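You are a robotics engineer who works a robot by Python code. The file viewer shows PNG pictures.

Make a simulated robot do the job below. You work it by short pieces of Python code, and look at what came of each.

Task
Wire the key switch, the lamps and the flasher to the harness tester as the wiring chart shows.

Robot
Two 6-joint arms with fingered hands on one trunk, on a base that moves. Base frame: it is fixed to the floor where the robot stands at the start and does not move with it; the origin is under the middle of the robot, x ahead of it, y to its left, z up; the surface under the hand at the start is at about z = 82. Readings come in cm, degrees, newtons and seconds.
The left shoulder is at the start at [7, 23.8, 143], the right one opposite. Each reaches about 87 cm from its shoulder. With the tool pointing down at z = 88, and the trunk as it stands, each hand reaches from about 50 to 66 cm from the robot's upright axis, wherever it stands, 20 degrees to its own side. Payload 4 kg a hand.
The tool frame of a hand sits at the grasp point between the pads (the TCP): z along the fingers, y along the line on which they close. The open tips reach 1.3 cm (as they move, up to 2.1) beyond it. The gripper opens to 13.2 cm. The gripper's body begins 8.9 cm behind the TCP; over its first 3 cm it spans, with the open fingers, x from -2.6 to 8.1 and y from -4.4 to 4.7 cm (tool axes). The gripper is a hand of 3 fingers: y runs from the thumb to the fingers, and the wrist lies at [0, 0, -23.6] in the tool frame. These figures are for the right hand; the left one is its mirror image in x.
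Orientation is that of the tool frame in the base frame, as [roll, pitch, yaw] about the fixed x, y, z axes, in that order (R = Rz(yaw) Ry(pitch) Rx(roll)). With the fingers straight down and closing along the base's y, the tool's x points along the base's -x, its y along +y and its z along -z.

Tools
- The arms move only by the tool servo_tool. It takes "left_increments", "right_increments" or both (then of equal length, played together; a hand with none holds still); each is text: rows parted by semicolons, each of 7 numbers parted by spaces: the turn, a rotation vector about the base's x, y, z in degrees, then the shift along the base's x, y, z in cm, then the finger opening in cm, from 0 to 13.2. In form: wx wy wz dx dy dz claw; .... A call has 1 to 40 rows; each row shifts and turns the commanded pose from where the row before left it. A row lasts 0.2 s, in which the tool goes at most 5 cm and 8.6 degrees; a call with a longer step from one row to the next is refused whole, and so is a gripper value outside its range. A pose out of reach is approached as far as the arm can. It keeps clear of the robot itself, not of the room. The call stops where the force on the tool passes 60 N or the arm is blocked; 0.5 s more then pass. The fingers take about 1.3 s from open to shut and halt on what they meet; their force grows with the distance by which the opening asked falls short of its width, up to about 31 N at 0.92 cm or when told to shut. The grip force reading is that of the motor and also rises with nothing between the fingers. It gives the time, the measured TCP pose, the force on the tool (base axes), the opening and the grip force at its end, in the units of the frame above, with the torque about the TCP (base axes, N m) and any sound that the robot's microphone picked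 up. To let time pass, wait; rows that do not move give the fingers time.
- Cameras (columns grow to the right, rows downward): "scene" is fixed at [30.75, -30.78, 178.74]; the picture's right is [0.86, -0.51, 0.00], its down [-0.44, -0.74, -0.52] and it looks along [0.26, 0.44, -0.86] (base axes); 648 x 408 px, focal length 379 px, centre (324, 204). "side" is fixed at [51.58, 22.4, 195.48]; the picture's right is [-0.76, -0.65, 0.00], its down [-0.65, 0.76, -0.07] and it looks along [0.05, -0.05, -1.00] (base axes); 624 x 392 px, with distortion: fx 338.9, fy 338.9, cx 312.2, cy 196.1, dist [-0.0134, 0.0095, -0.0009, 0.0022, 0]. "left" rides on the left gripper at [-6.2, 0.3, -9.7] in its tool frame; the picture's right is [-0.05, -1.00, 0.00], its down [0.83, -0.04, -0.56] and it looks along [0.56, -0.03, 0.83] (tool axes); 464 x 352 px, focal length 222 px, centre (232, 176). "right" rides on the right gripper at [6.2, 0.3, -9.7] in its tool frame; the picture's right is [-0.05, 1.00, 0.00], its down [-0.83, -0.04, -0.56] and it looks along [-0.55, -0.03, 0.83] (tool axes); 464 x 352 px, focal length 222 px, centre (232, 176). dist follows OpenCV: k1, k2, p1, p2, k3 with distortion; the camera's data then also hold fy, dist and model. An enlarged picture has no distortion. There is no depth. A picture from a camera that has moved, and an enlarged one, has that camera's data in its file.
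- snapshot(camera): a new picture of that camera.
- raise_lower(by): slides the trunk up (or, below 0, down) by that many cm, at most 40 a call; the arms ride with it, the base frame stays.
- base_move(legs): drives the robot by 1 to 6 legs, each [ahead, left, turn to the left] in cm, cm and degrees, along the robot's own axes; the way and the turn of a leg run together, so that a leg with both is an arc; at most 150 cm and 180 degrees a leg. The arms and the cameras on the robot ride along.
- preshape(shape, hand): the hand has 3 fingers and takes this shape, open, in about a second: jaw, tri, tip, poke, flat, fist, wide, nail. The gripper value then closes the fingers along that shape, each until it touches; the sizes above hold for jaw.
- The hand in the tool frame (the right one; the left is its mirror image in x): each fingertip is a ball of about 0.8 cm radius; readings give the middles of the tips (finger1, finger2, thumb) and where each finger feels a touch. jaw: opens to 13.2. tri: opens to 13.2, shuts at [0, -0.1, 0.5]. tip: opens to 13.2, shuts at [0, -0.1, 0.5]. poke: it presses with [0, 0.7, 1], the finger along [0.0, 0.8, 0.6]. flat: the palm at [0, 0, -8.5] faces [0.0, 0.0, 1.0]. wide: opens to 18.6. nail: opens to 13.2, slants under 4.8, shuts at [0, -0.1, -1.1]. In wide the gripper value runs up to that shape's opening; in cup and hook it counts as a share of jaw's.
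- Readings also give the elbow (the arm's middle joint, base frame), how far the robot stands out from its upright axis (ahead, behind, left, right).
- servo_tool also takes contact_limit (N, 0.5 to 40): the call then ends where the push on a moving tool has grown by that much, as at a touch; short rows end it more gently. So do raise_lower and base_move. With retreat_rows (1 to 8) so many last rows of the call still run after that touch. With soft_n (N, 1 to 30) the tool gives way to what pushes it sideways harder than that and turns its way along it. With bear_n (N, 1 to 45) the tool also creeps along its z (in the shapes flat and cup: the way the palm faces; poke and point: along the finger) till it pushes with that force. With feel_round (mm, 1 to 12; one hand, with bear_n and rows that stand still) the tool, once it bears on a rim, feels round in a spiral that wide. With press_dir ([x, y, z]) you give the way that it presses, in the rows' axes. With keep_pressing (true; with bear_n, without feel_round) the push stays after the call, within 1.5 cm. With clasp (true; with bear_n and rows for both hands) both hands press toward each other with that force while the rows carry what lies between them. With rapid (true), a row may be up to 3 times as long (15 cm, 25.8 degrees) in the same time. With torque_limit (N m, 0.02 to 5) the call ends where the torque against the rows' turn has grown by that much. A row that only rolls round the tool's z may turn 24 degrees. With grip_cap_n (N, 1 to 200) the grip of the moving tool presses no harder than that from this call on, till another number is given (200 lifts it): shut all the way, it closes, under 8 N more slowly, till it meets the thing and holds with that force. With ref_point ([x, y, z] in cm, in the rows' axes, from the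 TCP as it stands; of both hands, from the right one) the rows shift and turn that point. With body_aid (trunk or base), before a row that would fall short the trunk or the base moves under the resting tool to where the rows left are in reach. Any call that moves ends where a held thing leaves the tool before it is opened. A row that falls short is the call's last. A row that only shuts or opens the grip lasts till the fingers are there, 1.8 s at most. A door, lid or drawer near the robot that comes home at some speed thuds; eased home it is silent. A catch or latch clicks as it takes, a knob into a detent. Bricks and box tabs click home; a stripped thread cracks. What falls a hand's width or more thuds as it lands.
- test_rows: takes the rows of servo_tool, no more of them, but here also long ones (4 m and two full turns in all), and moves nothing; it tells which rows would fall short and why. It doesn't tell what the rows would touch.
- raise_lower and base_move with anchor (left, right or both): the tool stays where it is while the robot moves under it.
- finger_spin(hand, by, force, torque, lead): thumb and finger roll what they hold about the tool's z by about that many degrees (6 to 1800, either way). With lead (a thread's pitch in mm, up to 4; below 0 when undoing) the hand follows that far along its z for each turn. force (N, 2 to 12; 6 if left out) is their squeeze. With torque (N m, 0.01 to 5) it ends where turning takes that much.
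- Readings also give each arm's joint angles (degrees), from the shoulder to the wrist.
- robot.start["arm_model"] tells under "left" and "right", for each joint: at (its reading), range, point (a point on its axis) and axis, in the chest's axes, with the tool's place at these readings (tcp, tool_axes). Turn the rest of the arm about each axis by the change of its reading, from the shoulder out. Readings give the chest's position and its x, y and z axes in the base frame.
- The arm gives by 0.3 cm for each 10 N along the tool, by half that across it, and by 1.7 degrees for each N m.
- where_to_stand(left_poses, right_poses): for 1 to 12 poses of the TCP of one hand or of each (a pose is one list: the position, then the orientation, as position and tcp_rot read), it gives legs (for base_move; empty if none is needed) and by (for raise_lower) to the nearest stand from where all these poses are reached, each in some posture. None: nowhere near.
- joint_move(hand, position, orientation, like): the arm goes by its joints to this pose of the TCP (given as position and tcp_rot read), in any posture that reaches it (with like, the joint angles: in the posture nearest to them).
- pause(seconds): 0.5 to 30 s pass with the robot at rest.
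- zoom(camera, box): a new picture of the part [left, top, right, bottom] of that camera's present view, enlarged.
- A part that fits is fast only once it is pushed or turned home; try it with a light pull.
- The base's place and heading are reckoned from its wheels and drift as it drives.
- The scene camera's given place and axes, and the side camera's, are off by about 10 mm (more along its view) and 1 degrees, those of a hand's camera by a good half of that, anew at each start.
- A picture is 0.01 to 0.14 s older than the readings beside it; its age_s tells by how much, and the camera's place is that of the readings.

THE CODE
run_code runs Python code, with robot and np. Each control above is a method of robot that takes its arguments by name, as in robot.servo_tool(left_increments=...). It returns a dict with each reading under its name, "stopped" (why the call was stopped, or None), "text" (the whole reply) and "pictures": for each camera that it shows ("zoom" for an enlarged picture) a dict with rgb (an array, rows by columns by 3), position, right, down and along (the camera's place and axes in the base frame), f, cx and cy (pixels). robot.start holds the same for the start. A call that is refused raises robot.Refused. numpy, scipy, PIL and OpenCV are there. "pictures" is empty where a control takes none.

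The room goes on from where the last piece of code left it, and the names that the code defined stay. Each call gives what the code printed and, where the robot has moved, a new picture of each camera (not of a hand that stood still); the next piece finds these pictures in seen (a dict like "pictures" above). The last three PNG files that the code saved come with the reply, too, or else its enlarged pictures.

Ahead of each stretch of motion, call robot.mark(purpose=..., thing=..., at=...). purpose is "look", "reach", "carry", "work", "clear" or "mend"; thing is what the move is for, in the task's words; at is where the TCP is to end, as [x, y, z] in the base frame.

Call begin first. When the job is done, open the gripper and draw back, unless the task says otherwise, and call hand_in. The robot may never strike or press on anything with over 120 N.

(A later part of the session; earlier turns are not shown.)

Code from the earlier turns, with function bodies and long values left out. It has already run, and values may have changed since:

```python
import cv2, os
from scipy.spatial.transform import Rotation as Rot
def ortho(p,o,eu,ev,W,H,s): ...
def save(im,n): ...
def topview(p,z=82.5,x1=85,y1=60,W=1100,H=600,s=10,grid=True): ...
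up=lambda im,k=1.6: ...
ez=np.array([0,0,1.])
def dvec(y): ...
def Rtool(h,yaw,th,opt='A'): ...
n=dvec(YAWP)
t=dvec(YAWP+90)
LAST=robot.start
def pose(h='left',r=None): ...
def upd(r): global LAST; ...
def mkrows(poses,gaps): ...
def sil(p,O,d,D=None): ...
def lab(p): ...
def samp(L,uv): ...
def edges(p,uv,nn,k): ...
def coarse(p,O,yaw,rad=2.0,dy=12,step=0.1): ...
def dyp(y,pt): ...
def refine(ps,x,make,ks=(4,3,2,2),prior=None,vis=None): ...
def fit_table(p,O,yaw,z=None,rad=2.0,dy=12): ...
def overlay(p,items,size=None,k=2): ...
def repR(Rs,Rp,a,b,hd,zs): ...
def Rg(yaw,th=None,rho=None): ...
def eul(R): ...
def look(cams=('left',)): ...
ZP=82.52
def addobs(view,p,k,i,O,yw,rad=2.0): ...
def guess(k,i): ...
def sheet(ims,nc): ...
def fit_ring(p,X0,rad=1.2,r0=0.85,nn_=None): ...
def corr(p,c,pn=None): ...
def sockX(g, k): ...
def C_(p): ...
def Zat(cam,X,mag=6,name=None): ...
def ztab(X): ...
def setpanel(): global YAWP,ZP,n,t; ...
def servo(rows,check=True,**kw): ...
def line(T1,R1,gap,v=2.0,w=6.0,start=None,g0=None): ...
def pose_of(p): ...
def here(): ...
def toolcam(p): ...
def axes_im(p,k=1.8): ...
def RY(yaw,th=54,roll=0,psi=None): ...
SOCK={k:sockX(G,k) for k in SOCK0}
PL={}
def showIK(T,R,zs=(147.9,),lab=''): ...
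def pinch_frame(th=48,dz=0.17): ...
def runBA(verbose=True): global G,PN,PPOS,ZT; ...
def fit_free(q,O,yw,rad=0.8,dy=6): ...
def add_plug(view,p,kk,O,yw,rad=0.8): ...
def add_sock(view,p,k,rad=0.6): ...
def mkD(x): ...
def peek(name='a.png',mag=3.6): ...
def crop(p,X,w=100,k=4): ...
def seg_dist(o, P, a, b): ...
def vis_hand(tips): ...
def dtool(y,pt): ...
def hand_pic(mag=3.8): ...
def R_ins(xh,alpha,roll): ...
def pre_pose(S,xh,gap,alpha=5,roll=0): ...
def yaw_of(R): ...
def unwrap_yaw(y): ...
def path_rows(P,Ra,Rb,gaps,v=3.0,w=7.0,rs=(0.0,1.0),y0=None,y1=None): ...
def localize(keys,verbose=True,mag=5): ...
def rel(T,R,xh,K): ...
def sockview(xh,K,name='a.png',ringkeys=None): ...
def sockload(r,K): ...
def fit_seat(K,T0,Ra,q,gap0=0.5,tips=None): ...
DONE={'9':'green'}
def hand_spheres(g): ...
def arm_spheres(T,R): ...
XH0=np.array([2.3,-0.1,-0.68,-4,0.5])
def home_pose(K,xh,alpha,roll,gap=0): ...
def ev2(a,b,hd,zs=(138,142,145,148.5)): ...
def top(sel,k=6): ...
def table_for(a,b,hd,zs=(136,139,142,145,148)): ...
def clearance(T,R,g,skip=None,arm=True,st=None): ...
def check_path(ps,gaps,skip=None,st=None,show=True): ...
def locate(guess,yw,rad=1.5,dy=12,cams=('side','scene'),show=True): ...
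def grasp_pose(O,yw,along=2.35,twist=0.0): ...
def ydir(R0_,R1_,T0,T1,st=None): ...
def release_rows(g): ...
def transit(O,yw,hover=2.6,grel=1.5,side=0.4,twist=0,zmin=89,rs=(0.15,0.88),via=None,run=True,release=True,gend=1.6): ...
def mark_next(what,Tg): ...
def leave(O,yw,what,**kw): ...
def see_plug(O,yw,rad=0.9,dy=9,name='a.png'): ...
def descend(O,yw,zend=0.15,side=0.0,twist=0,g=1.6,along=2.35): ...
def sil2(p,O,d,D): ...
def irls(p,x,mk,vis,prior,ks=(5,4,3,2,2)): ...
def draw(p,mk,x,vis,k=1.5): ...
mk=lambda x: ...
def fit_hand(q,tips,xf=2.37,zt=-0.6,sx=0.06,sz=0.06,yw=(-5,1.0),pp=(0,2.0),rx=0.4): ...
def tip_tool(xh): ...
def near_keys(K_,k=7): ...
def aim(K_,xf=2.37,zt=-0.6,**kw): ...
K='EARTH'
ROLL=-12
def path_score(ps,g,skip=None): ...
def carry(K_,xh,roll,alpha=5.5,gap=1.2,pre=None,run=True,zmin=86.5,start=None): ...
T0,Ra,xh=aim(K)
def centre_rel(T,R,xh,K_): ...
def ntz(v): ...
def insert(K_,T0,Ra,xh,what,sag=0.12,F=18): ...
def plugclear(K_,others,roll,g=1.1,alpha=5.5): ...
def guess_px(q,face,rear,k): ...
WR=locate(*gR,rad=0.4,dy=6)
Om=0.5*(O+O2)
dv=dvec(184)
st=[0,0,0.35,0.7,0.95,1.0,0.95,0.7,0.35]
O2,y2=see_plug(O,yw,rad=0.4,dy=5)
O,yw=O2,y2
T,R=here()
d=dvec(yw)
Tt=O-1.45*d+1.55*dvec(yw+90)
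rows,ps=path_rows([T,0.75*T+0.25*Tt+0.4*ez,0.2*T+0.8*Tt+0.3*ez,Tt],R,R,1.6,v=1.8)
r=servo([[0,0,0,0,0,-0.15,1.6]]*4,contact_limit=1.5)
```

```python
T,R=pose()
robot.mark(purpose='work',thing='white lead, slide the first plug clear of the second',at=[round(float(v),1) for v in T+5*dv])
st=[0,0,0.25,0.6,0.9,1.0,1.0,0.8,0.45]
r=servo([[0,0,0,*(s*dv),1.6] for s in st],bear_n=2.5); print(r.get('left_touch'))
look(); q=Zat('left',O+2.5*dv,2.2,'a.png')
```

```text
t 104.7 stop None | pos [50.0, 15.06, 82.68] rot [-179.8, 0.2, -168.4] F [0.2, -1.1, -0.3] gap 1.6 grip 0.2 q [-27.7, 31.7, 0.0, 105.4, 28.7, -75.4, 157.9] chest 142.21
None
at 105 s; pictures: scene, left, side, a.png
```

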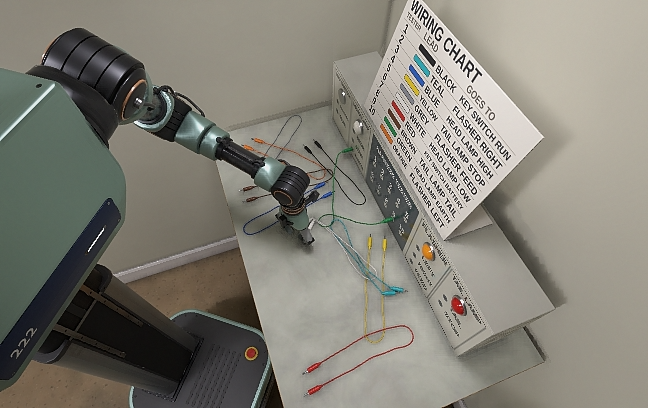

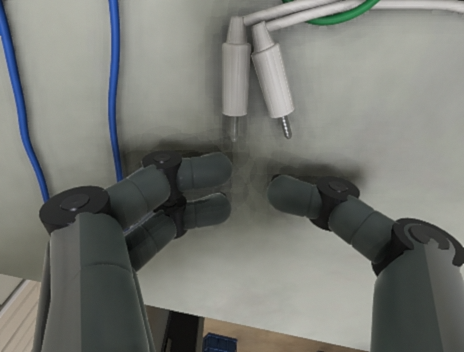

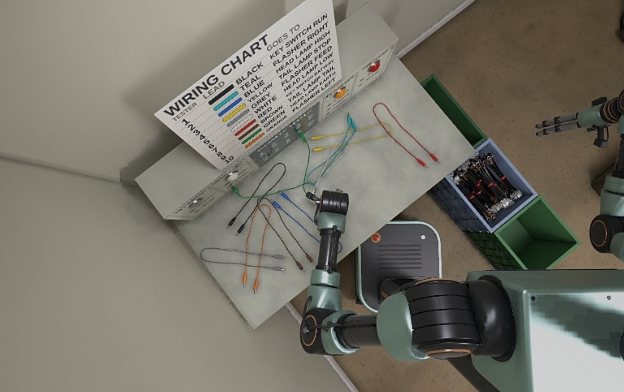

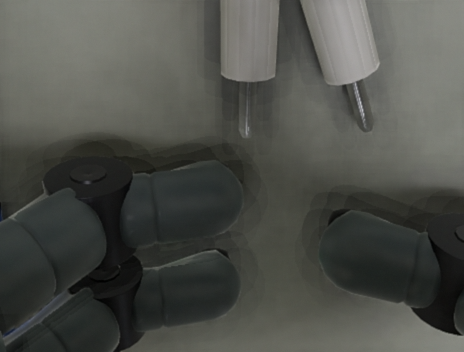

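```python
for k,v in PL.items():
    if k[0] in('white','teal','green','yellow'): print(k,v)
p=dict(robot.start['pictures']['scene']); p['cam']='scene'
save(topview(C_(p),82.2,x1=80,y1=50,W=1275,H=780,s=15),'c.png')
print(robot.start.keys())
```

```text
('green', 0) (array([51.64, 16.07, 82.85]), 73.24304598023967)
('green', 1) (array([47.78, 17.17, 82.85]), 75.40070821766325)
('white', 0) (array([38.58,  2.63, 82.85]), 165.44615635200844)
('white', 1) (array([37.81, -1.32, 82.85]), 165.64323675826603)
('teal', 0) (array([ 67.05, -12.95,  82.85]), -50.75653135615166)
('teal', 1) (array([ 64.13, -15.84,  82.85]), -52.51426352188974)
('yellow', 0) (array([69.96,  1.18, 82.85]), 56.30382243720452)
('yellow', 1) (array([66.72,  3.81, 82.85]), 53.28002725526626)
dict_keys(['stopped', 'text', 'clock', 'left_position', 'left_tcp_rot', 'left_force', 'left_torque', 'left_finger_gap', 'left_gripper_force', 'left_shape', 'left_fingertips', 'left_joint angles', 'left_elbow', 'right_position', 'right_tcp_rot', 'right_force', 'right_torque', 'right_finger_gap', 'right_gripper_force', 'right_shape', 'right_fingertips', 'right_joint angles', 'right_elbow', 'trunk travel left (down, up)', 'robot x, y, heading', 'stands out', 'chest position', 'chest axes', 'pictures', 'arm_model'])
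at 105 s; pictures: c.png
```

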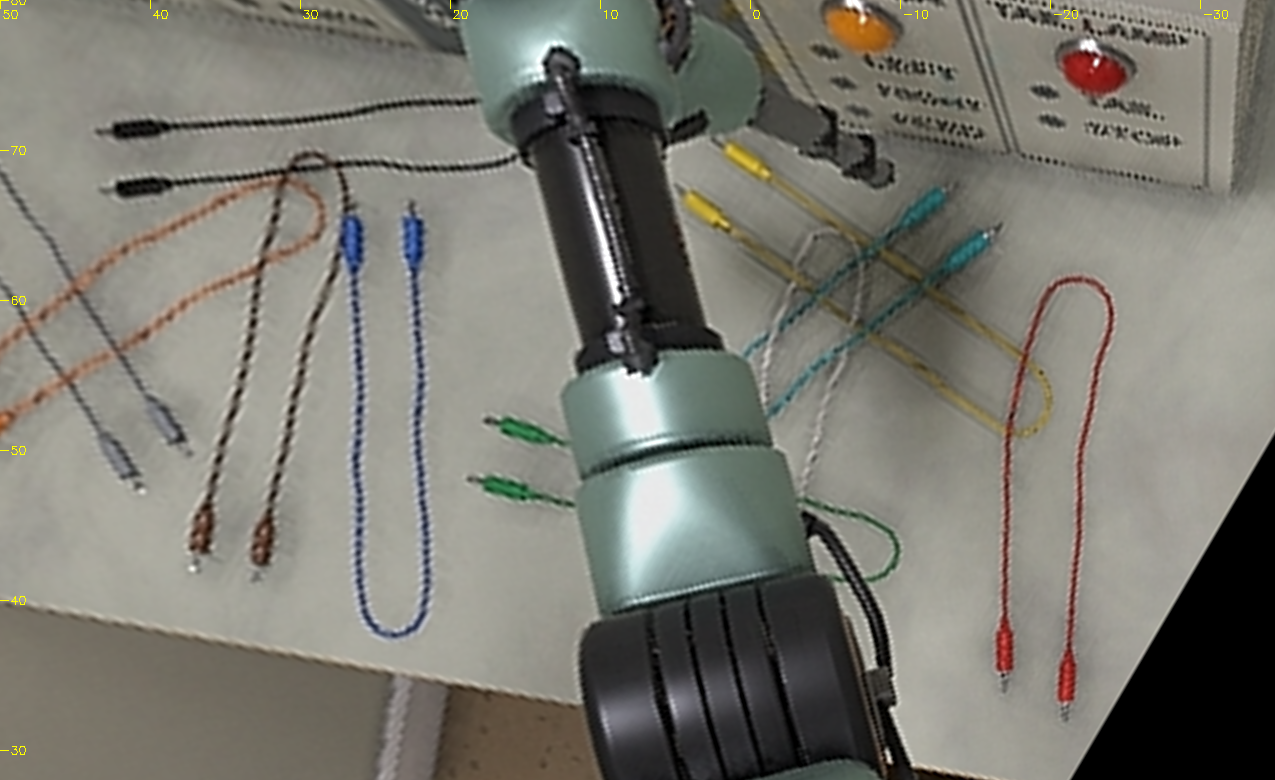

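```python
look(); WLh=see_plug(O,yw,rad=0.4,dy=5); WRh=see_plug(WR[0]+[0.2,0,0],WR[1],rad=0.4,dy=5)
mid=0.5*(WLh[0]+WRh[0]); bis=0.5*(WLh[1]+WRh[1]); print(mid,bis)
PSI=110
Rs_=Rot.from_rotvec(dvec(PSI)*np.radians(-11)).as_matrix()@Rtool('left',PSI,0)
th=np.array([0,-3.2,-1.2]); print('thumb',Rs_@th,'finger',Rs_@np.array([0,3.1,-1.1]))
P=mid+2.5*dvec(bis); P[2]=83.7; Tt=P-Rs_@th
T,R=here(); print(T,Tt); showIK(Tt,Rs_,(142.2,))
```

```text
seen [53.12 16.76 82.49] 193.0 6.7 0.24 in tool [-3.45  0.91  0.19] TCP z cam/read 82.67 82.68
   seen [53.64 14.73 82.49] 215.8 6.0 0.43 in tool [-3.55 -1.19  0.19] TCP z cam/read 82.67 82.68
[53.38 15.75 82.49] 204.40642123374204
thumb [-3.17 -1.15  0.57] finger [2.66 0.97 1.67]
[49.92 15.18 82.67] [54.27 15.87 83.13]
 142.2 [-25, 30, 104, 17, -74, 78] m40 | [-25, 30, 104, -163, 74, -102] m1
at 105 s; pictures: a.png
```

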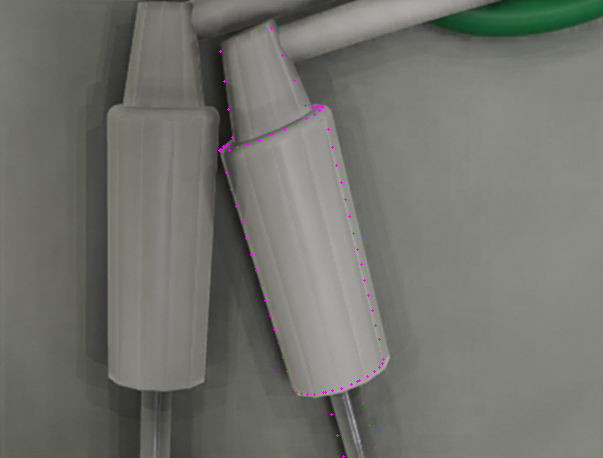

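```python
robot.mark(purpose='mend',thing='white lead, part the two plugs',at=[round(float(v),1) for v in Tt])
rows,ps=path_rows([T,T+0.15*(Tt-T)*[1,1,0]+0.55*ez,T+0.6*(Tt-T)*[1,1,0]+0.75*ez,Tt],R,Rs_,4.6,v=2,w=8,y0=191.6,y1=PSI)
r=servo(rows); print(r['left_fingertips'])
T,R=here(); print([ (T+R@np.array(f)).round(2) for f in r['left_fingertips']])
q=Zat('left',mid,2.0,'a.png'); look(('side','scene')); q=Zat('side',mid,6,'b.png')
```

```text
t 107.6 stop None | pos [54.23, 15.73, 83.06] rot [168.6, -0.1, 109.9] F [0.3, 0.5, 0.5] gap 4.72 grip 0.0 q [-26.0, 29.8, 0.0, 105.1, 15.9, -74.7, 78.4] chest 142.21
[[-1.22, 3.14, -0.99], [1.23, 3.09, -1.12], [0.01, -3.21, -1.21]]
[array([57.38, 15.61, 84.56]), array([56.47, 17.89, 84.68]), array([51.06, 14.62, 83.54])]
at 108 s; pictures: scene, left, side, a.png, b.png
```

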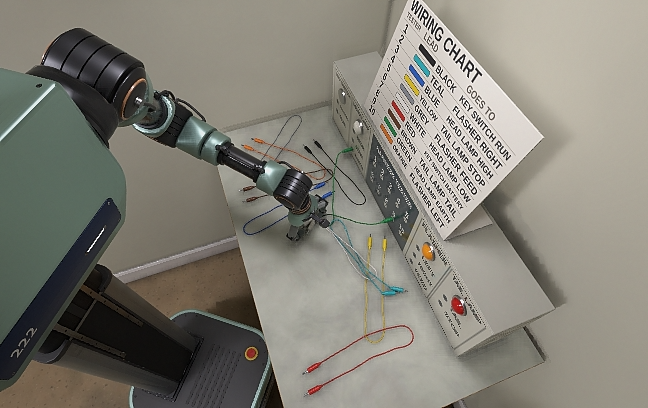

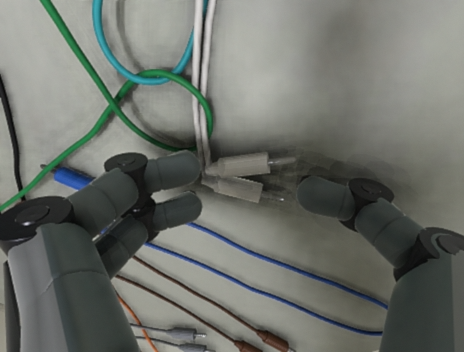

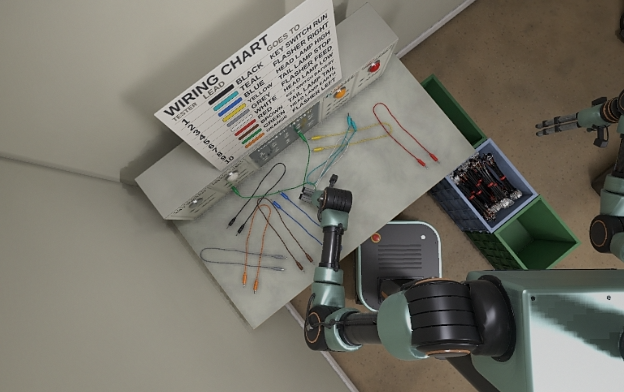

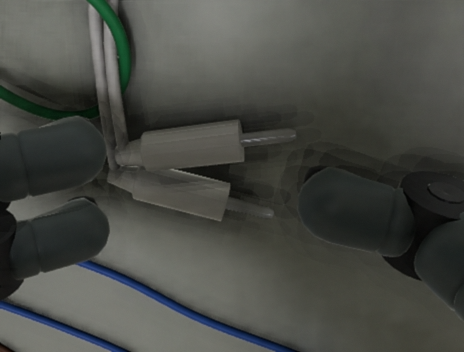

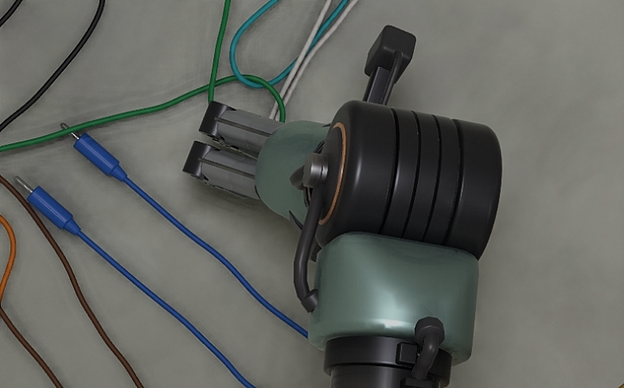

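```python
th0=T+R@np.array(LAST['left_fingertips'][2]); zt_=83.02
Cc=WLh[0]-3.45*dvec(WLh[1]); p1=mid+0.95*dvec(bis); a0=np.degrees(np.arctan2(*(p1-Cc)[[1,0]]))%360; r0=np.linalg.norm((p1-Cc)[:2])
pts=[th0,np.r_[(0.7*th0+0.3*p1)[:2],zt_+0.05],np.r_[(0.25*th0+0.75*p1)[:2],zt_],np.r_[p1[:2],zt_]]
for f in (0.06,0.18,0.33,0.5,0.67,0.82,0.94,1.0):
    a=a0+(133-a0)*f; rr=r0+(4.15-r0)*min(1,f*2); pts.append(np.r_[(Cc+rr*dvec(a))[:2],zt_])
rows=[[0,0,0,*(b_-a_),4.6] for a_,b_ in zip(pts[:-1],pts[1:])]
robot.mark(purpose='mend',thing='white lead, part the two plugs',at=[round(float(v),1) for v in T+pts[-1]-th0])
r=servo(rows); look(); q=Zat('left',Cc+[-1.5,0,0],1.6,'a.png')
```

```text
t 110.1 stop None | pos [56.94, 21.85, 82.41] rot [168.6, -0.1, 110.0] F [-0.7, -0.5, -0.5] gap 4.33 grip 0.0 q [-32.1, 41.9, 0.0, 101.2, 25.8, -64.3, 81.4] chest 142.21
at 111 s; pictures: scene, left, side, a.png
```

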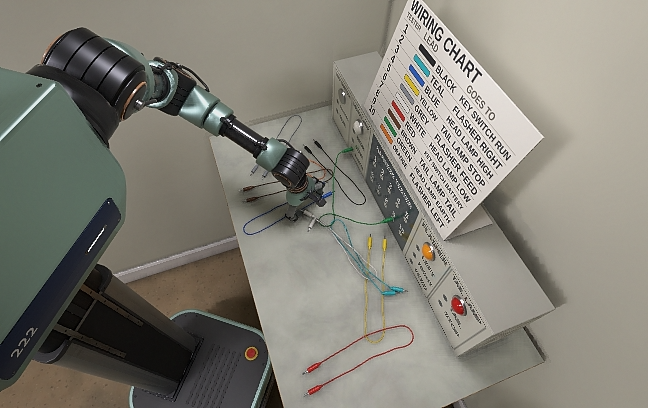

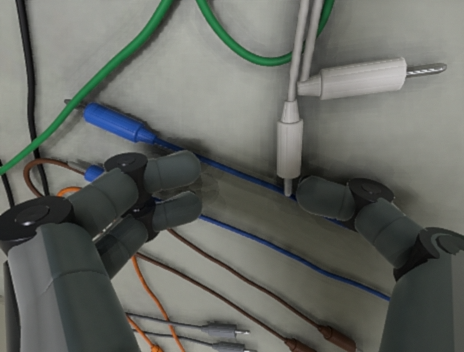

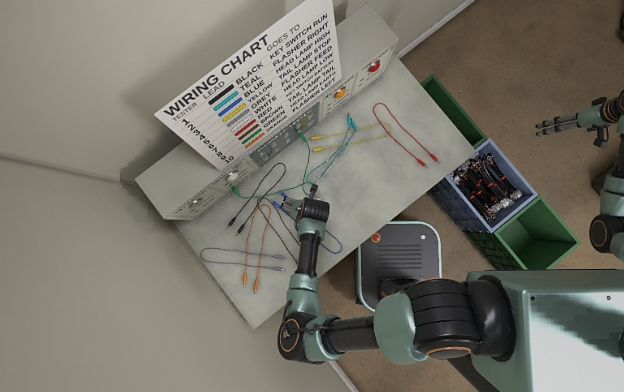

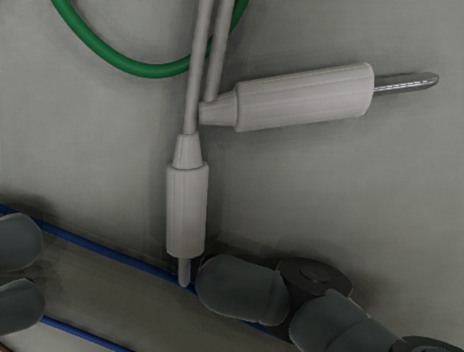

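```python
g1=guess_px(q,(186,255),(188,168),1); print(g1)
O,yw=see_plug(g1[0],g1[1],rad=0.6,dy=10)
def footprint(O,yw,twist=0,along=2.35,cam='left',mag=1.3,name='b.png',g=1.6,q=None):
    Tg,Rg_=grasp_pose(O,yw,along,twist); q=q or Zat(cam,Tg,mag); c=C_(q); S=hand_spheres(g); X=Tg+S[:,:3]@Rg_.T; s=28
    im=ortho(c,np.r_[Tg[:2]+[8,8],82.2],[0,-1,0],[-1,0,0],16*s,16*s,s).copy()
    for x,r_ in zip(X,S[:,3]):
        if x[2]-r_<83.1: cv2.circle(im,(int((Tg[1]+8-x[1])*s),int((Tg[0]+8-x[0])*s)),int(r_*s),(255,0,255),1)
    if name: save(up(im,1.5),name)
    return im
footprint(O,yw,mag=1.01);
```

```text
(array([55.13, 20.42, 82.49]), 119.58621337786609)
   seen [55.38 20.29 82.49] 118.5 6.4 0.53 in tool [-0.81 -1.8  -0.55] TCP z cam/read 82.3 82.41
at 111 s; pictures: a.png, b.png
```

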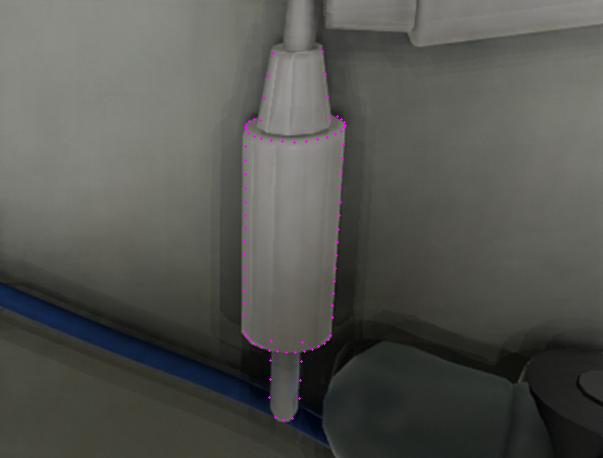

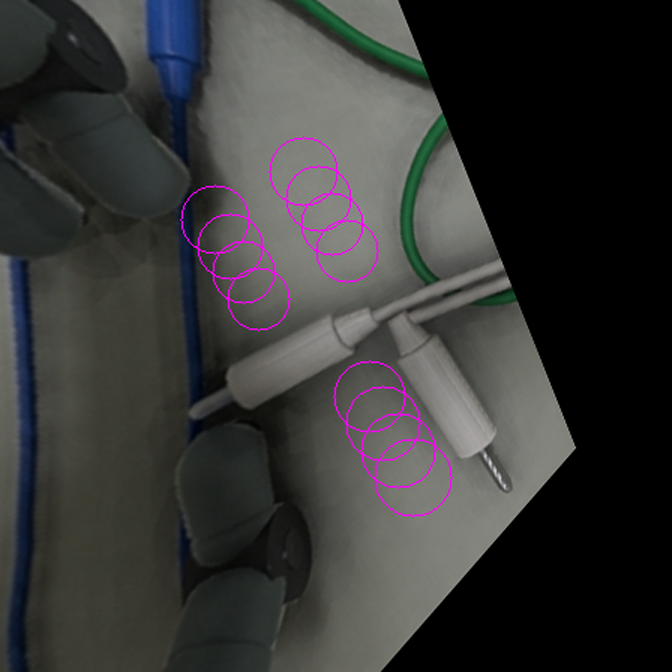

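```python
def pinch(lift=True):
    r=servo([[0,0,0,0,0,0,1.6]]*3,bear_n=3)
    rows=[[0,0,0,0,0,0.28,1.6],[0,0,0,0,0,0,0],[0,0,0,0,0,0,0]]
    if lift: rows+=[[0,0,0,0,0,0.5,0],[0,0,0,0,0,0.8,0],[0,0,0,0,0,0.8,0]]
    r=servo(rows,grip_cap_n=28); print('   tips',r['left_fingertips'])
    return r
T,R=here(); T[2]=0.5*(T[2]+LAST['left_position'][2]); Tg,Rg_=grasp_pose(O,yw); l=dvec(yw+90)
robot.mark(purpose='reach',thing='white lead, first plug',at=[round(float(v),1) for v in Tg])
rv=Rot.from_matrix(Rg_@R.T).as_rotvec(); ps=[(T,R)]; gs=[]
for s,dz,dl,g in ((0.06,0.1,0.3,4.4),(0.3,0.25,0.25,3.6),(0.6,0.35,0.1,2.6),(0.88,0.4,0,1.8),(1,0.45,0,1.6),(1,0.15,0,1.6)):
    ps.append((T+(Tg-T)*s+dz*ez+dl*l,Rot.from_rotvec(rv*s).as_matrix()@R)); gs.append(g)
r=servo(mkrows(ps,gs))
O2,y2=see_plug(O,yw,rad=0.5,dy=8)
```

```text
t 113.1 stop None | pos [56.6, 18.45, 81.88] rot [-179.9, 0.0, 118.3] F [0.6, 0.4, -0.3] gap 1.81 grip 9.6 q [-23.5, 40.4, 0.0, 94.5, 39.4, -69.9, 79.4] chest 142.21
   seen [55.59 20.6  82.49] 119.1 6.9 0.33 in tool [ 2.45  0.15 -0.61] TCP z cam/read 81.88 81.88
at 113 s; pictures: scene, left, side, a.png
```

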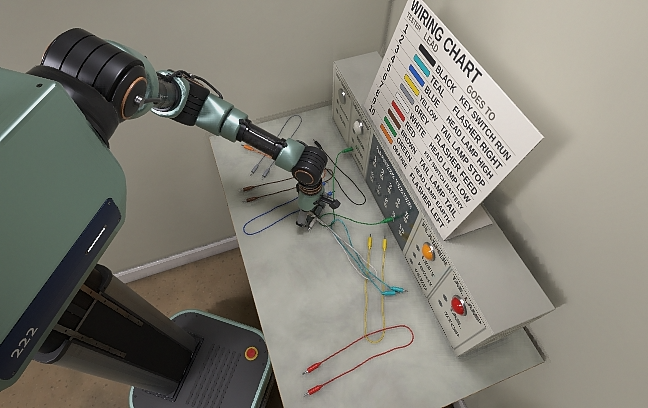

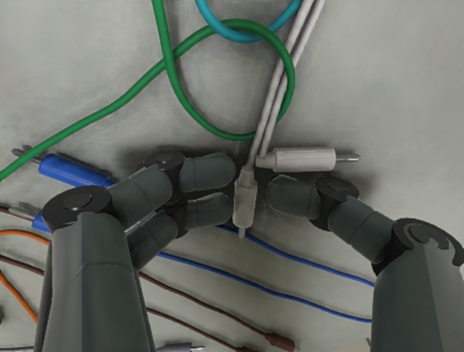

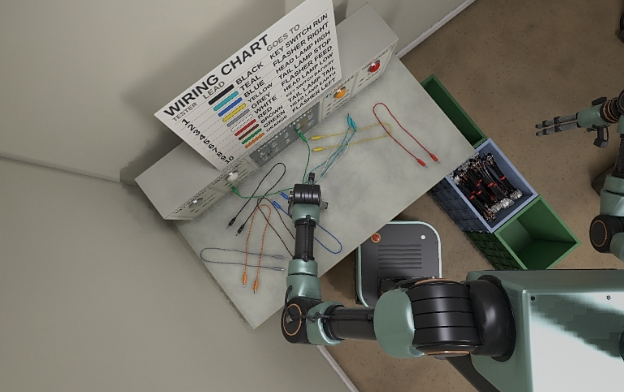

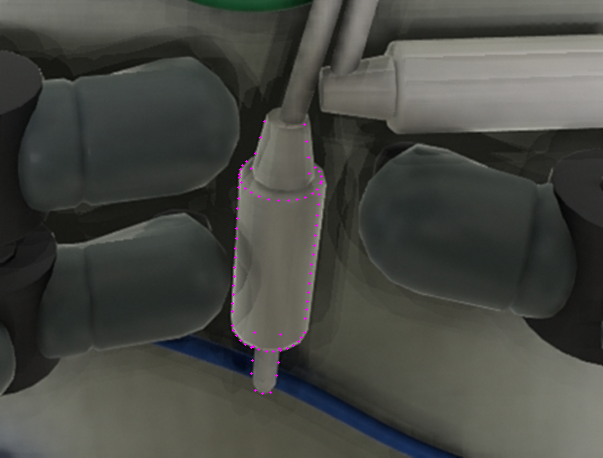

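```python
r=pinch(); q=hand_pic(); save(up(q['rgb'],1.3),'a.png'); print(r.get('left_touch'))
```

```text
t 114.3 stop None | pos [56.63, 18.59, 81.66] rot [-179.9, 0.0, 118.3] F [0.4, 0.2, 3.2] gap 1.53 grip 0.0 q [-23.3, 40.1, 0.0, 94.0, 39.1, -69.7, 79.1] chest 142.22
    ['left_touch: [[-1.24, 1.53, -0.39], [1.21, 1.5, -0.27], [0.0, -1.74, -0.27]]']
t 116.1 stop None | pos [56.46, 18.46, 83.94] rot [-179.9, 0.0, 118.3] F [-0.4, 1.1, 0.2] gap 0.12 grip 27.8 q [-25.7, 44.0, 0.0, 98.9, 41.5, -70.8, 82.8] chest 142.21
    ['left_touch: [[-0.83, 0.24, -0.49], [0.86, 0.38, -0.76], [0.26, -0.49, -0.57]]']
   tips [[-1.28, 0.86, -1.11], [1.23, 0.93, -1.08], [-0.08, -1.12, -1.2]]
[[-0.83, 0.24, -0.49], [0.86, 0.38, -0.76], [0.26, -0.49, -0.57]]
at 117 s; pictures: scene, left, side, a.png
```

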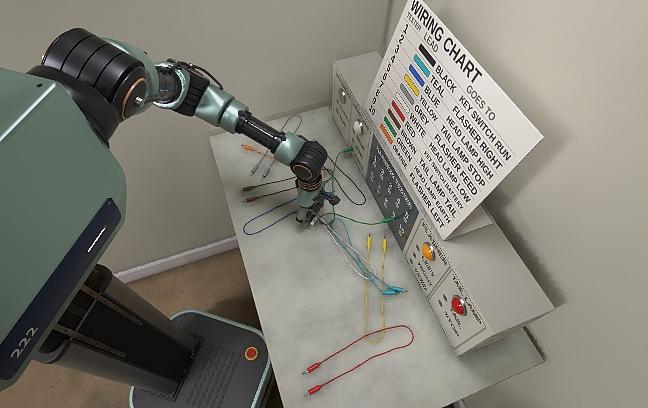

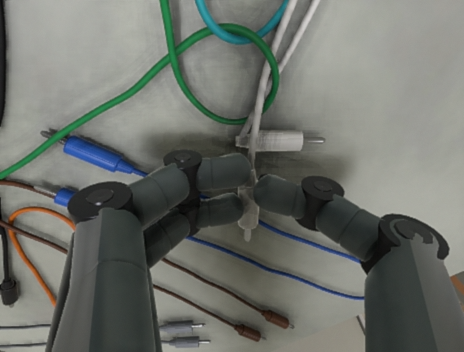

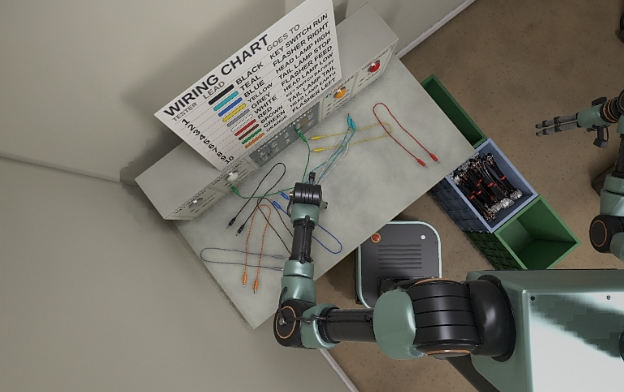

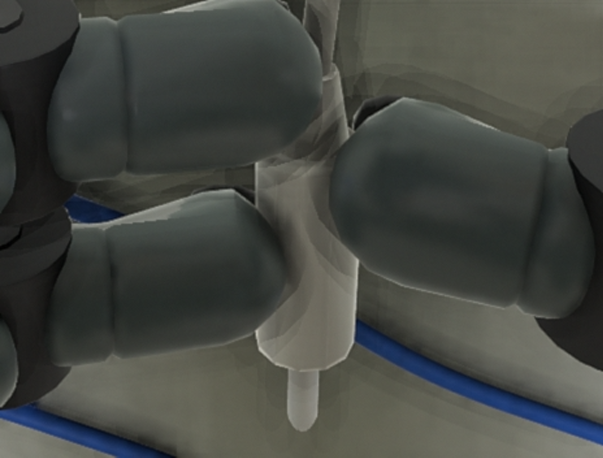

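```python
def go(K_,what,roll=0,xh0=None,**kw):
    global K,ROLL,T0,Ra,xh
    K,ROLL=K_,roll; xh0=XH0 if xh0 is None else xh0
    robot.mark(purpose='carry',thing=what,at=[round(float(v),1) for v in pre_pose(SOCK[K],xh0,1.2,5.5,roll)[0]])
    carry(K,xh0,roll,**kw); T0,Ra,xh=aim(K)
print(XH0)
go('6','white lead, plug to tester socket 6',0)
```

```text
[ 2.3  -0.1  -0.68 -4.    0.5 ]
   plan (7, 0, 89.0, (0.03, 0.8))
   path 22 rows {'panel': 3.1, 'chart': 3.5, 'wall': 13.7, 'table': 2.9, 'lamp': 5.6, 'plugs': 7.8, 'ik': 34.0, 'jump': 9}
t 121.9 stop None | pos [70.94, 18.14, 86.96] rot [-179.6, -5.3, -14.5] F [-0.2, 0.7, -0.2] gap 0.08 grip 28.1 q [-6.4, 47.1, 0.0, 78.6, 45.9, -71.1, -64.2] chest 142.21
    ['left_touch: [[-0.77, 0.16, -0.47], [0.99, 0.4, -0.7], [0.17, -0.51, -0.6]]']
   [[-1.28, 0.86, -1.11], [1.21, 0.84, -0.99], [-0.08, -1.12, -1.2]] [[-0.77, 0.16, -0.47], [0.99, 0.4, -0.7], [0.17, -0.51, -0.6]]
rings ['6'] corr [ 0.01  0.01  0.01 -0.01  0.02 -0.02] res 0.0
   in hand [ 2.43 -0.18 -0.76 -5.22 -2.44] (19, {0: -0.2, 1: 0.3, 2: -0.8, 3: -0.2, 4: 0.2, 6: 0.2, 7: -0.7}) tip rel [-1.1   0.07  0.11]
at 122 s; pictures: scene, left, side, a.png
```

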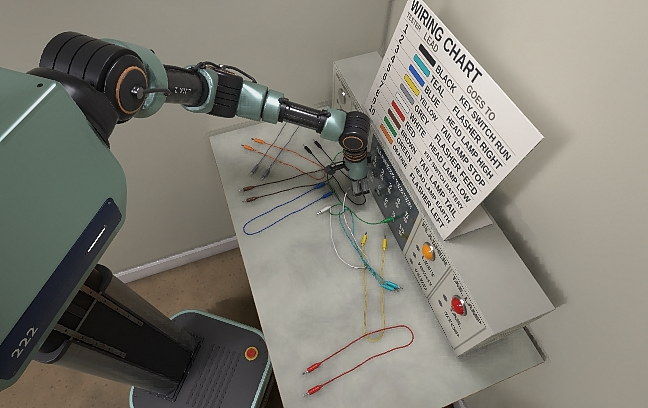

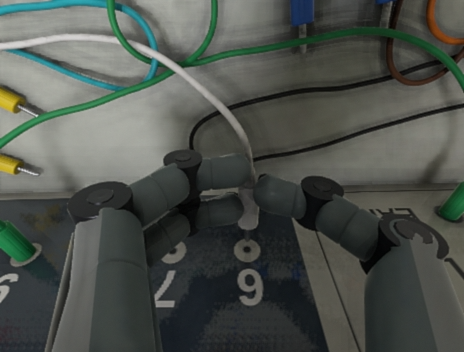

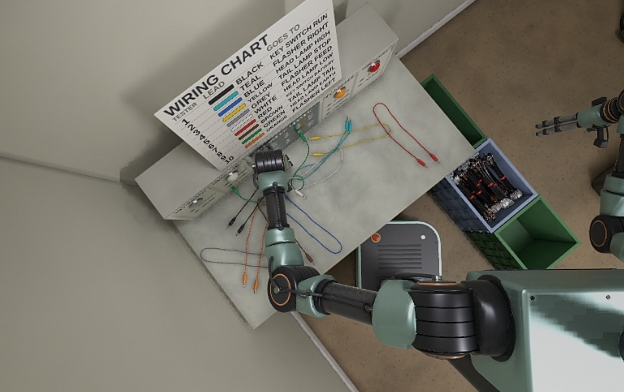

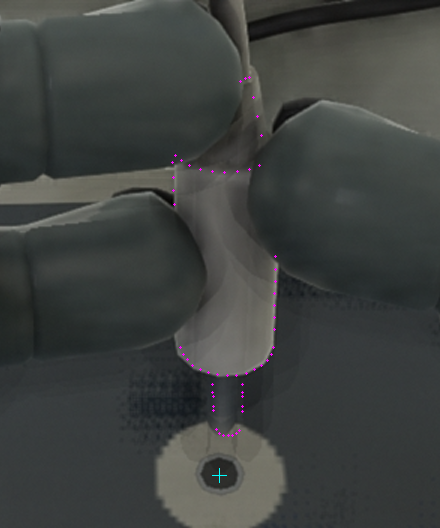

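```python
def insert(K_,T0,Ra,xh,what,sag=0.10,F=20):
    r0=rel(T0,Ra,xh,K_); c0=centre_rel(T0,Ra,xh,K_); P0=pose()[0]
    d1=np.array([-0.3-r0[0],-r0[1],-r0[2]]); lat=np.array([0,-c0[1]-d1[1],-c0[2]-d1[2]+sag])
    print('   tip',r0.round(2),'centre',c0.round(2),'lateral after entry',lat.round(2))
    robot.mark(purpose='work',thing=what,at=[round(float(v),1) for v in T0+ntz(d1+lat)+1.7*n])
    rows=[[0,0,0,*ntz(d1),0],[0,0,0,*(0.38*n),0],[0,0,0,*ntz([0.42,0,0]+0.3*lat),0]]
    r=servo(rows,contact_limit=5); sockload(r,K_); d=pose()[0]-P0; dep=r0[0]+d@n; print('   depth',round(dep,2),'moved t,z',(d@t).round(2),d[2].round(2))
    if dep<0.15: print('   NOT IN THE HOLE'); return False
    rows=[[0,0,0,*ntz(lat*f),0] for f in (0.3,0.25,0.15,0,0,0,0)]
    r=servo(rows,bear_n=F,press_dir=n.tolist()); sockload(r,K_); d=pose()[0]-P0; print('   depth',round(r0[0]+d@n,2),'moved t,z',(d@t).round(2),d[2].round(2))
    return 'snap' in r['text']
ok=insert(K,T0,Ra,xh,'white lead, plug into tester socket 6'); print(ok)
if ok: DONE['6']='white'
look(('scene','side')); a=Zat('scene',np.array([60,6,82.5]),3.2); save(up(a['rgb'],1.9),'a.png'); b=Zat('side',np.array([60,6,82.5]),4); save(up(b['rgb'],1.9),'b.png')
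```

```text
tip [-1.1   0.07  0.11] centre [-4.91 -0.01 -0.41] lateral after entry [0.   0.08 0.62]
t 123.1 stop None | pos [72.45, 17.93, 86.92] rot [-179.5, -5.1, -14.4] F [-4.4, 1.6, -2.0] gap 0.09 grip 28.1 q [-2.6, 45.9, 0.0, 74.6, 45.0, -72.1, -67.0] chest 142.21
    ['left_touch: [[-0.75, 0.23, -0.49], [0.97, 0.37, -0.76], [0.24, -0.51, -0.57]]']
   load n,t,z [-4.6  0.8 -2. ]  moment at socket n,t,z [-0.02  0.01 -0.01]
   depth 0.42 moved t,z 0.06 -0.04
t 124.7 stop None | pos [73.12, 17.81, 87.27] rot [-179.5, -4.6, -14.4] F [-17.7, 2.3, -2.4] gap 0.03 grip 27.8 q [0.1, 45.4, 0.0, 71.8, 44.8, -73.2, -68.9] chest 142.19
    ['left_touch: [[-0.91, 0.17, -0.7], [1.13, 0.42, -0.59], [0.17, -0.53, -0.58]]']
   load n,t,z [-17.8  -0.9  -2.4]  moment at socket n,t,z [-0.01  0.08  0.08]
   depth 1.1 moved t,z 0.06 0.31
False
at 125 s; pictures: scene, left, side, a.png, b.png
```

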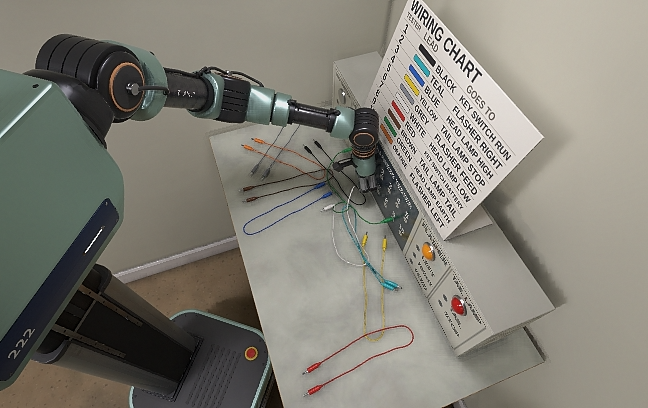

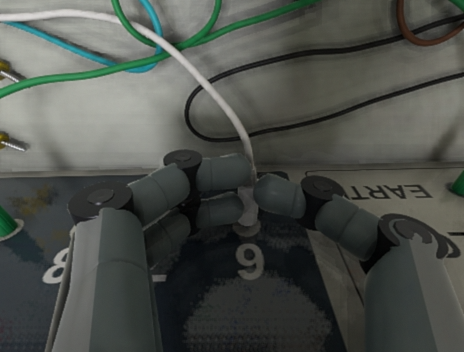

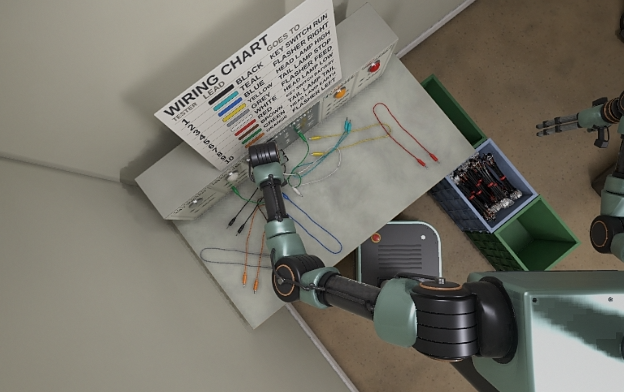

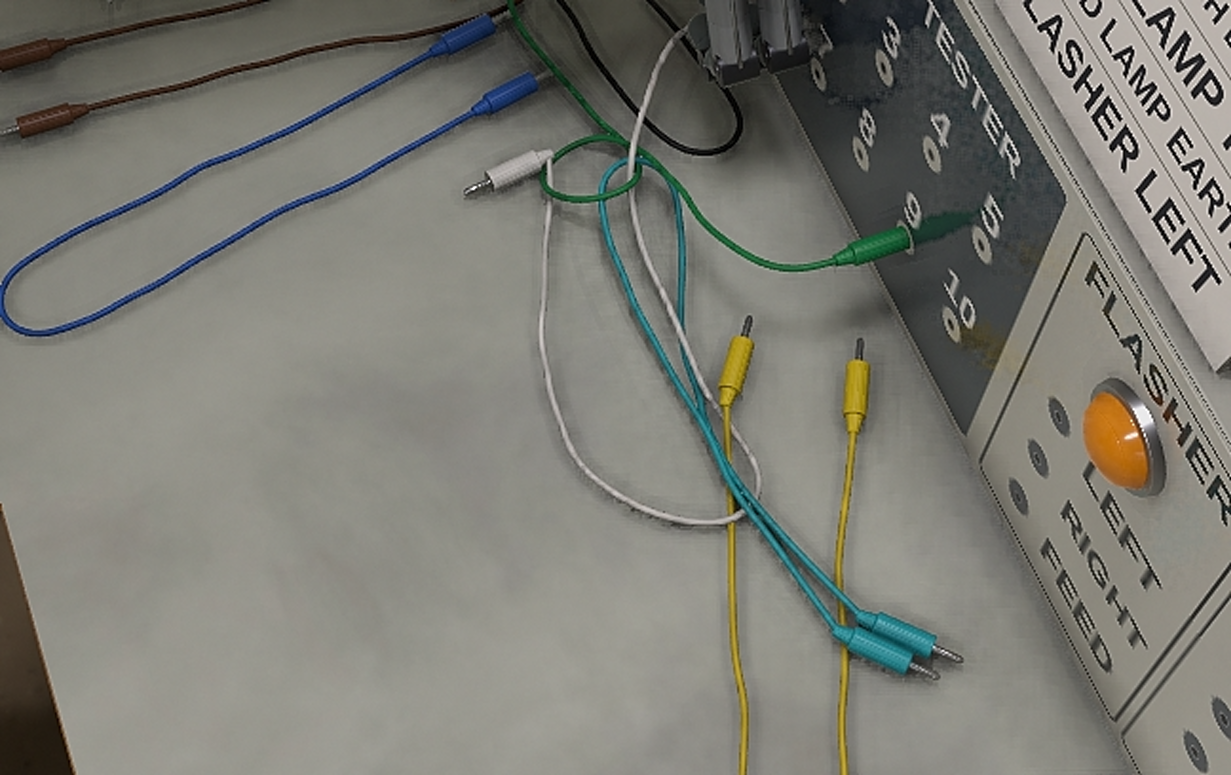

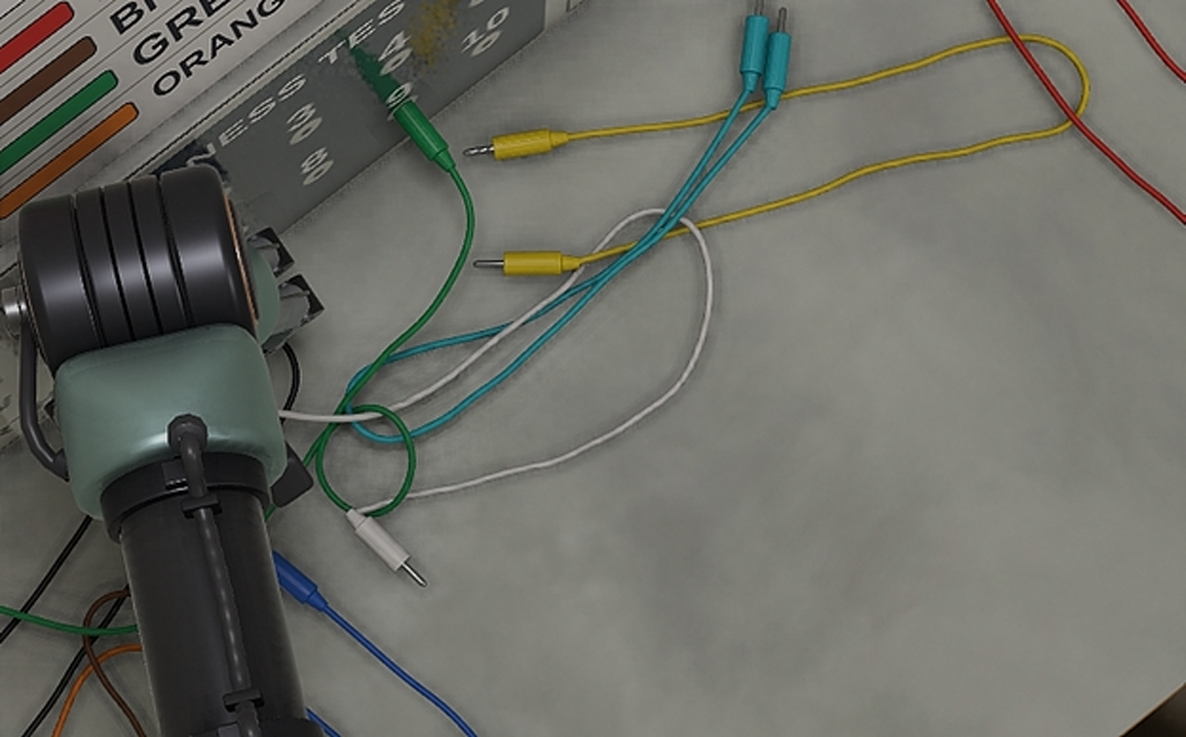

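```python
def seat(K_):
    T1,R1,cr,nr=localize(near_keys(K_)); q=Zat('left',SOCK[K_]-1.2*n,3.6)
    x,e,im=fit_seat(K_,T1,R1,q,tips=LAST['left_fingertips']); c=SOCK[K_]-(x[0]+2.37)*n
    print('   gap,yaw,pitch',x,round(e,2),'TCP rel',[round(float((T1-SOCK[K_])@v),2) for v in (n,t,ez)],'socket axis in tool',R1.T@(c-T1),'face in tool',R1.T@(SOCK[K_]-x[0]*n-T1)); save(im[:,130:570],'a.png'); return x,T1,R1
x,T1,R1=seat(K)
r=upd(robot.pause(seconds=0.5)) if False else None
print(LAST['left_force'],LAST['left_torque'])
```

```text
rings [] corr [0. 0. 0. 0. 0. 0.] res None
   gap,yaw,pitch [ 0.31 -0.16  5.09 -0.05] 0.0 TCP rel [-2.73, -0.01, -0.69] socket axis in tool [ 0.1  -0.02 -0.68] face in tool [ 2.46 -0.18 -0.49]
[-17.7, 2.3, -2.4] [0.0, 0.03, 0.06]
at 125 s; pictures: a.png
```

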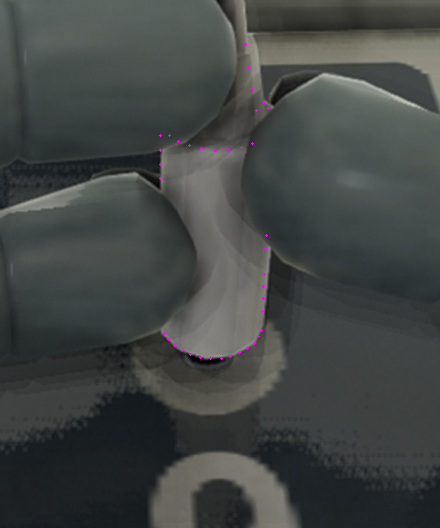

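```python
P1=pose()[0]
lat=np.array([0,-0.08,0.16])
r=servo([[0,0,0,*ntz(lat*f),0] for f in (0.5,0.5,0,0,0)],bear_n=22,press_dir=n.tolist()); sockload(r,K); d=pose()[0]-P1; print(d@n,d@t,d[2]); x,T1,R1=seat(K)
```

```text
t 125.9 stop None | pos [73.52, 17.68, 87.32] rot [-179.6, -4.4, -14.1] F [-19.2, 3.5, -3.0] gap 0.02 grip 27.9 q [1.5, 45.0, 0.0, 70.4, 44.4, -73.7, -69.6] chest 142.19
    ['left_touch: [[-0.94, 0.26, -0.61], [1.16, 0.41, -0.48], [0.33, -0.45, -0.62]]', 'heard: snap']
   load n,t,z [-19.5   0.   -3. ]  moment at socket n,t,z [0.01 0.06 0.03]
0.4167734603900198 -0.05656750581845976 0.04999999999999716
rings [] corr [0. 0. 0. 0. 0. 0.] res None
   gap,yaw,pitch [-0.05  1.3   2.55 -0.07] 0.0 TCP rel [-2.28, -0.1, -0.63] socket axis in tool [-0.   -0.1  -0.63] face in tool [ 2.35 -0.25 -0.45]
at 126 s; pictures: scene, left, side, a.png
```

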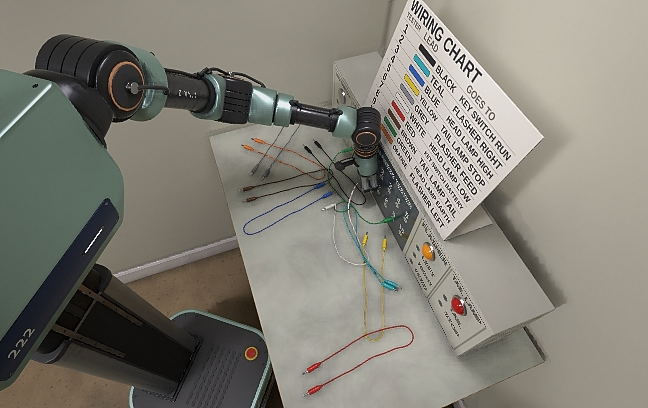

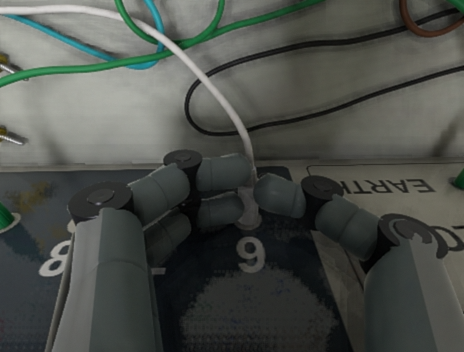

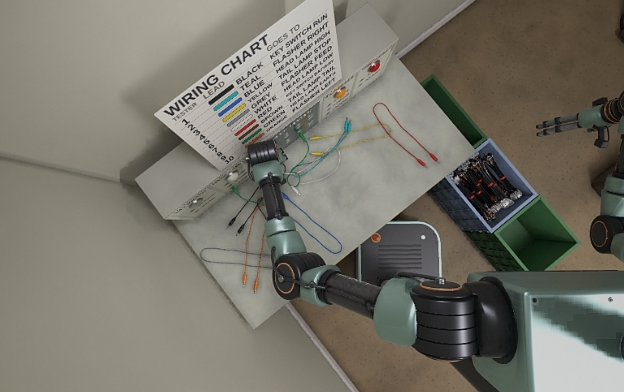

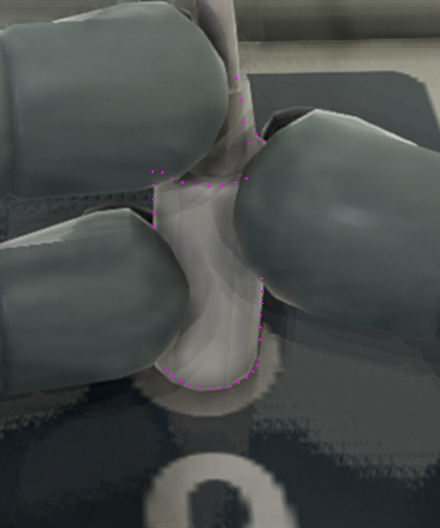

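```python
DONE['6']='white'
def bench(X=(60,6),mag=2.6,x1=78,y1=35,w=60,h=36,s=20,name='c.png',cam='scene'):
    look(('scene','side')); q=Zat(cam,np.array([X[0],X[1],82.5]),mag)
    im=ortho(C_(q),[x1,y1,82.3],[0,-1,0],[-1,0,0],int(w*s),int(h*s),s).copy()
    for y in range(-60,71,5):
        u=int((y1-y)*s); cv2.line(im,(u,0),(u,8),(255,255,0),1); cv2.putText(im,str(y),(u+2,18),0,0.4,(255,255,0),1)
    for x in range(20,100,5):
        v=int((x1-x)*s); cv2.line(im,(0,v),(8,v),(255,255,0),1); cv2.putText(im,str(x),(10,v+4),0,0.4,(255,255,0),1)
    save(im,name)
bench()
a=Zat('scene',np.array([61,16,82.5]),6); save(up(a['rgb'],1.7),'a.png'); b=Zat('side',np.array([61,14,82.5]),6); save(up(b['rgb'],1.7),'b.png')
```

```text
at 126 s; pictures: c.png, a.png, b.png
```

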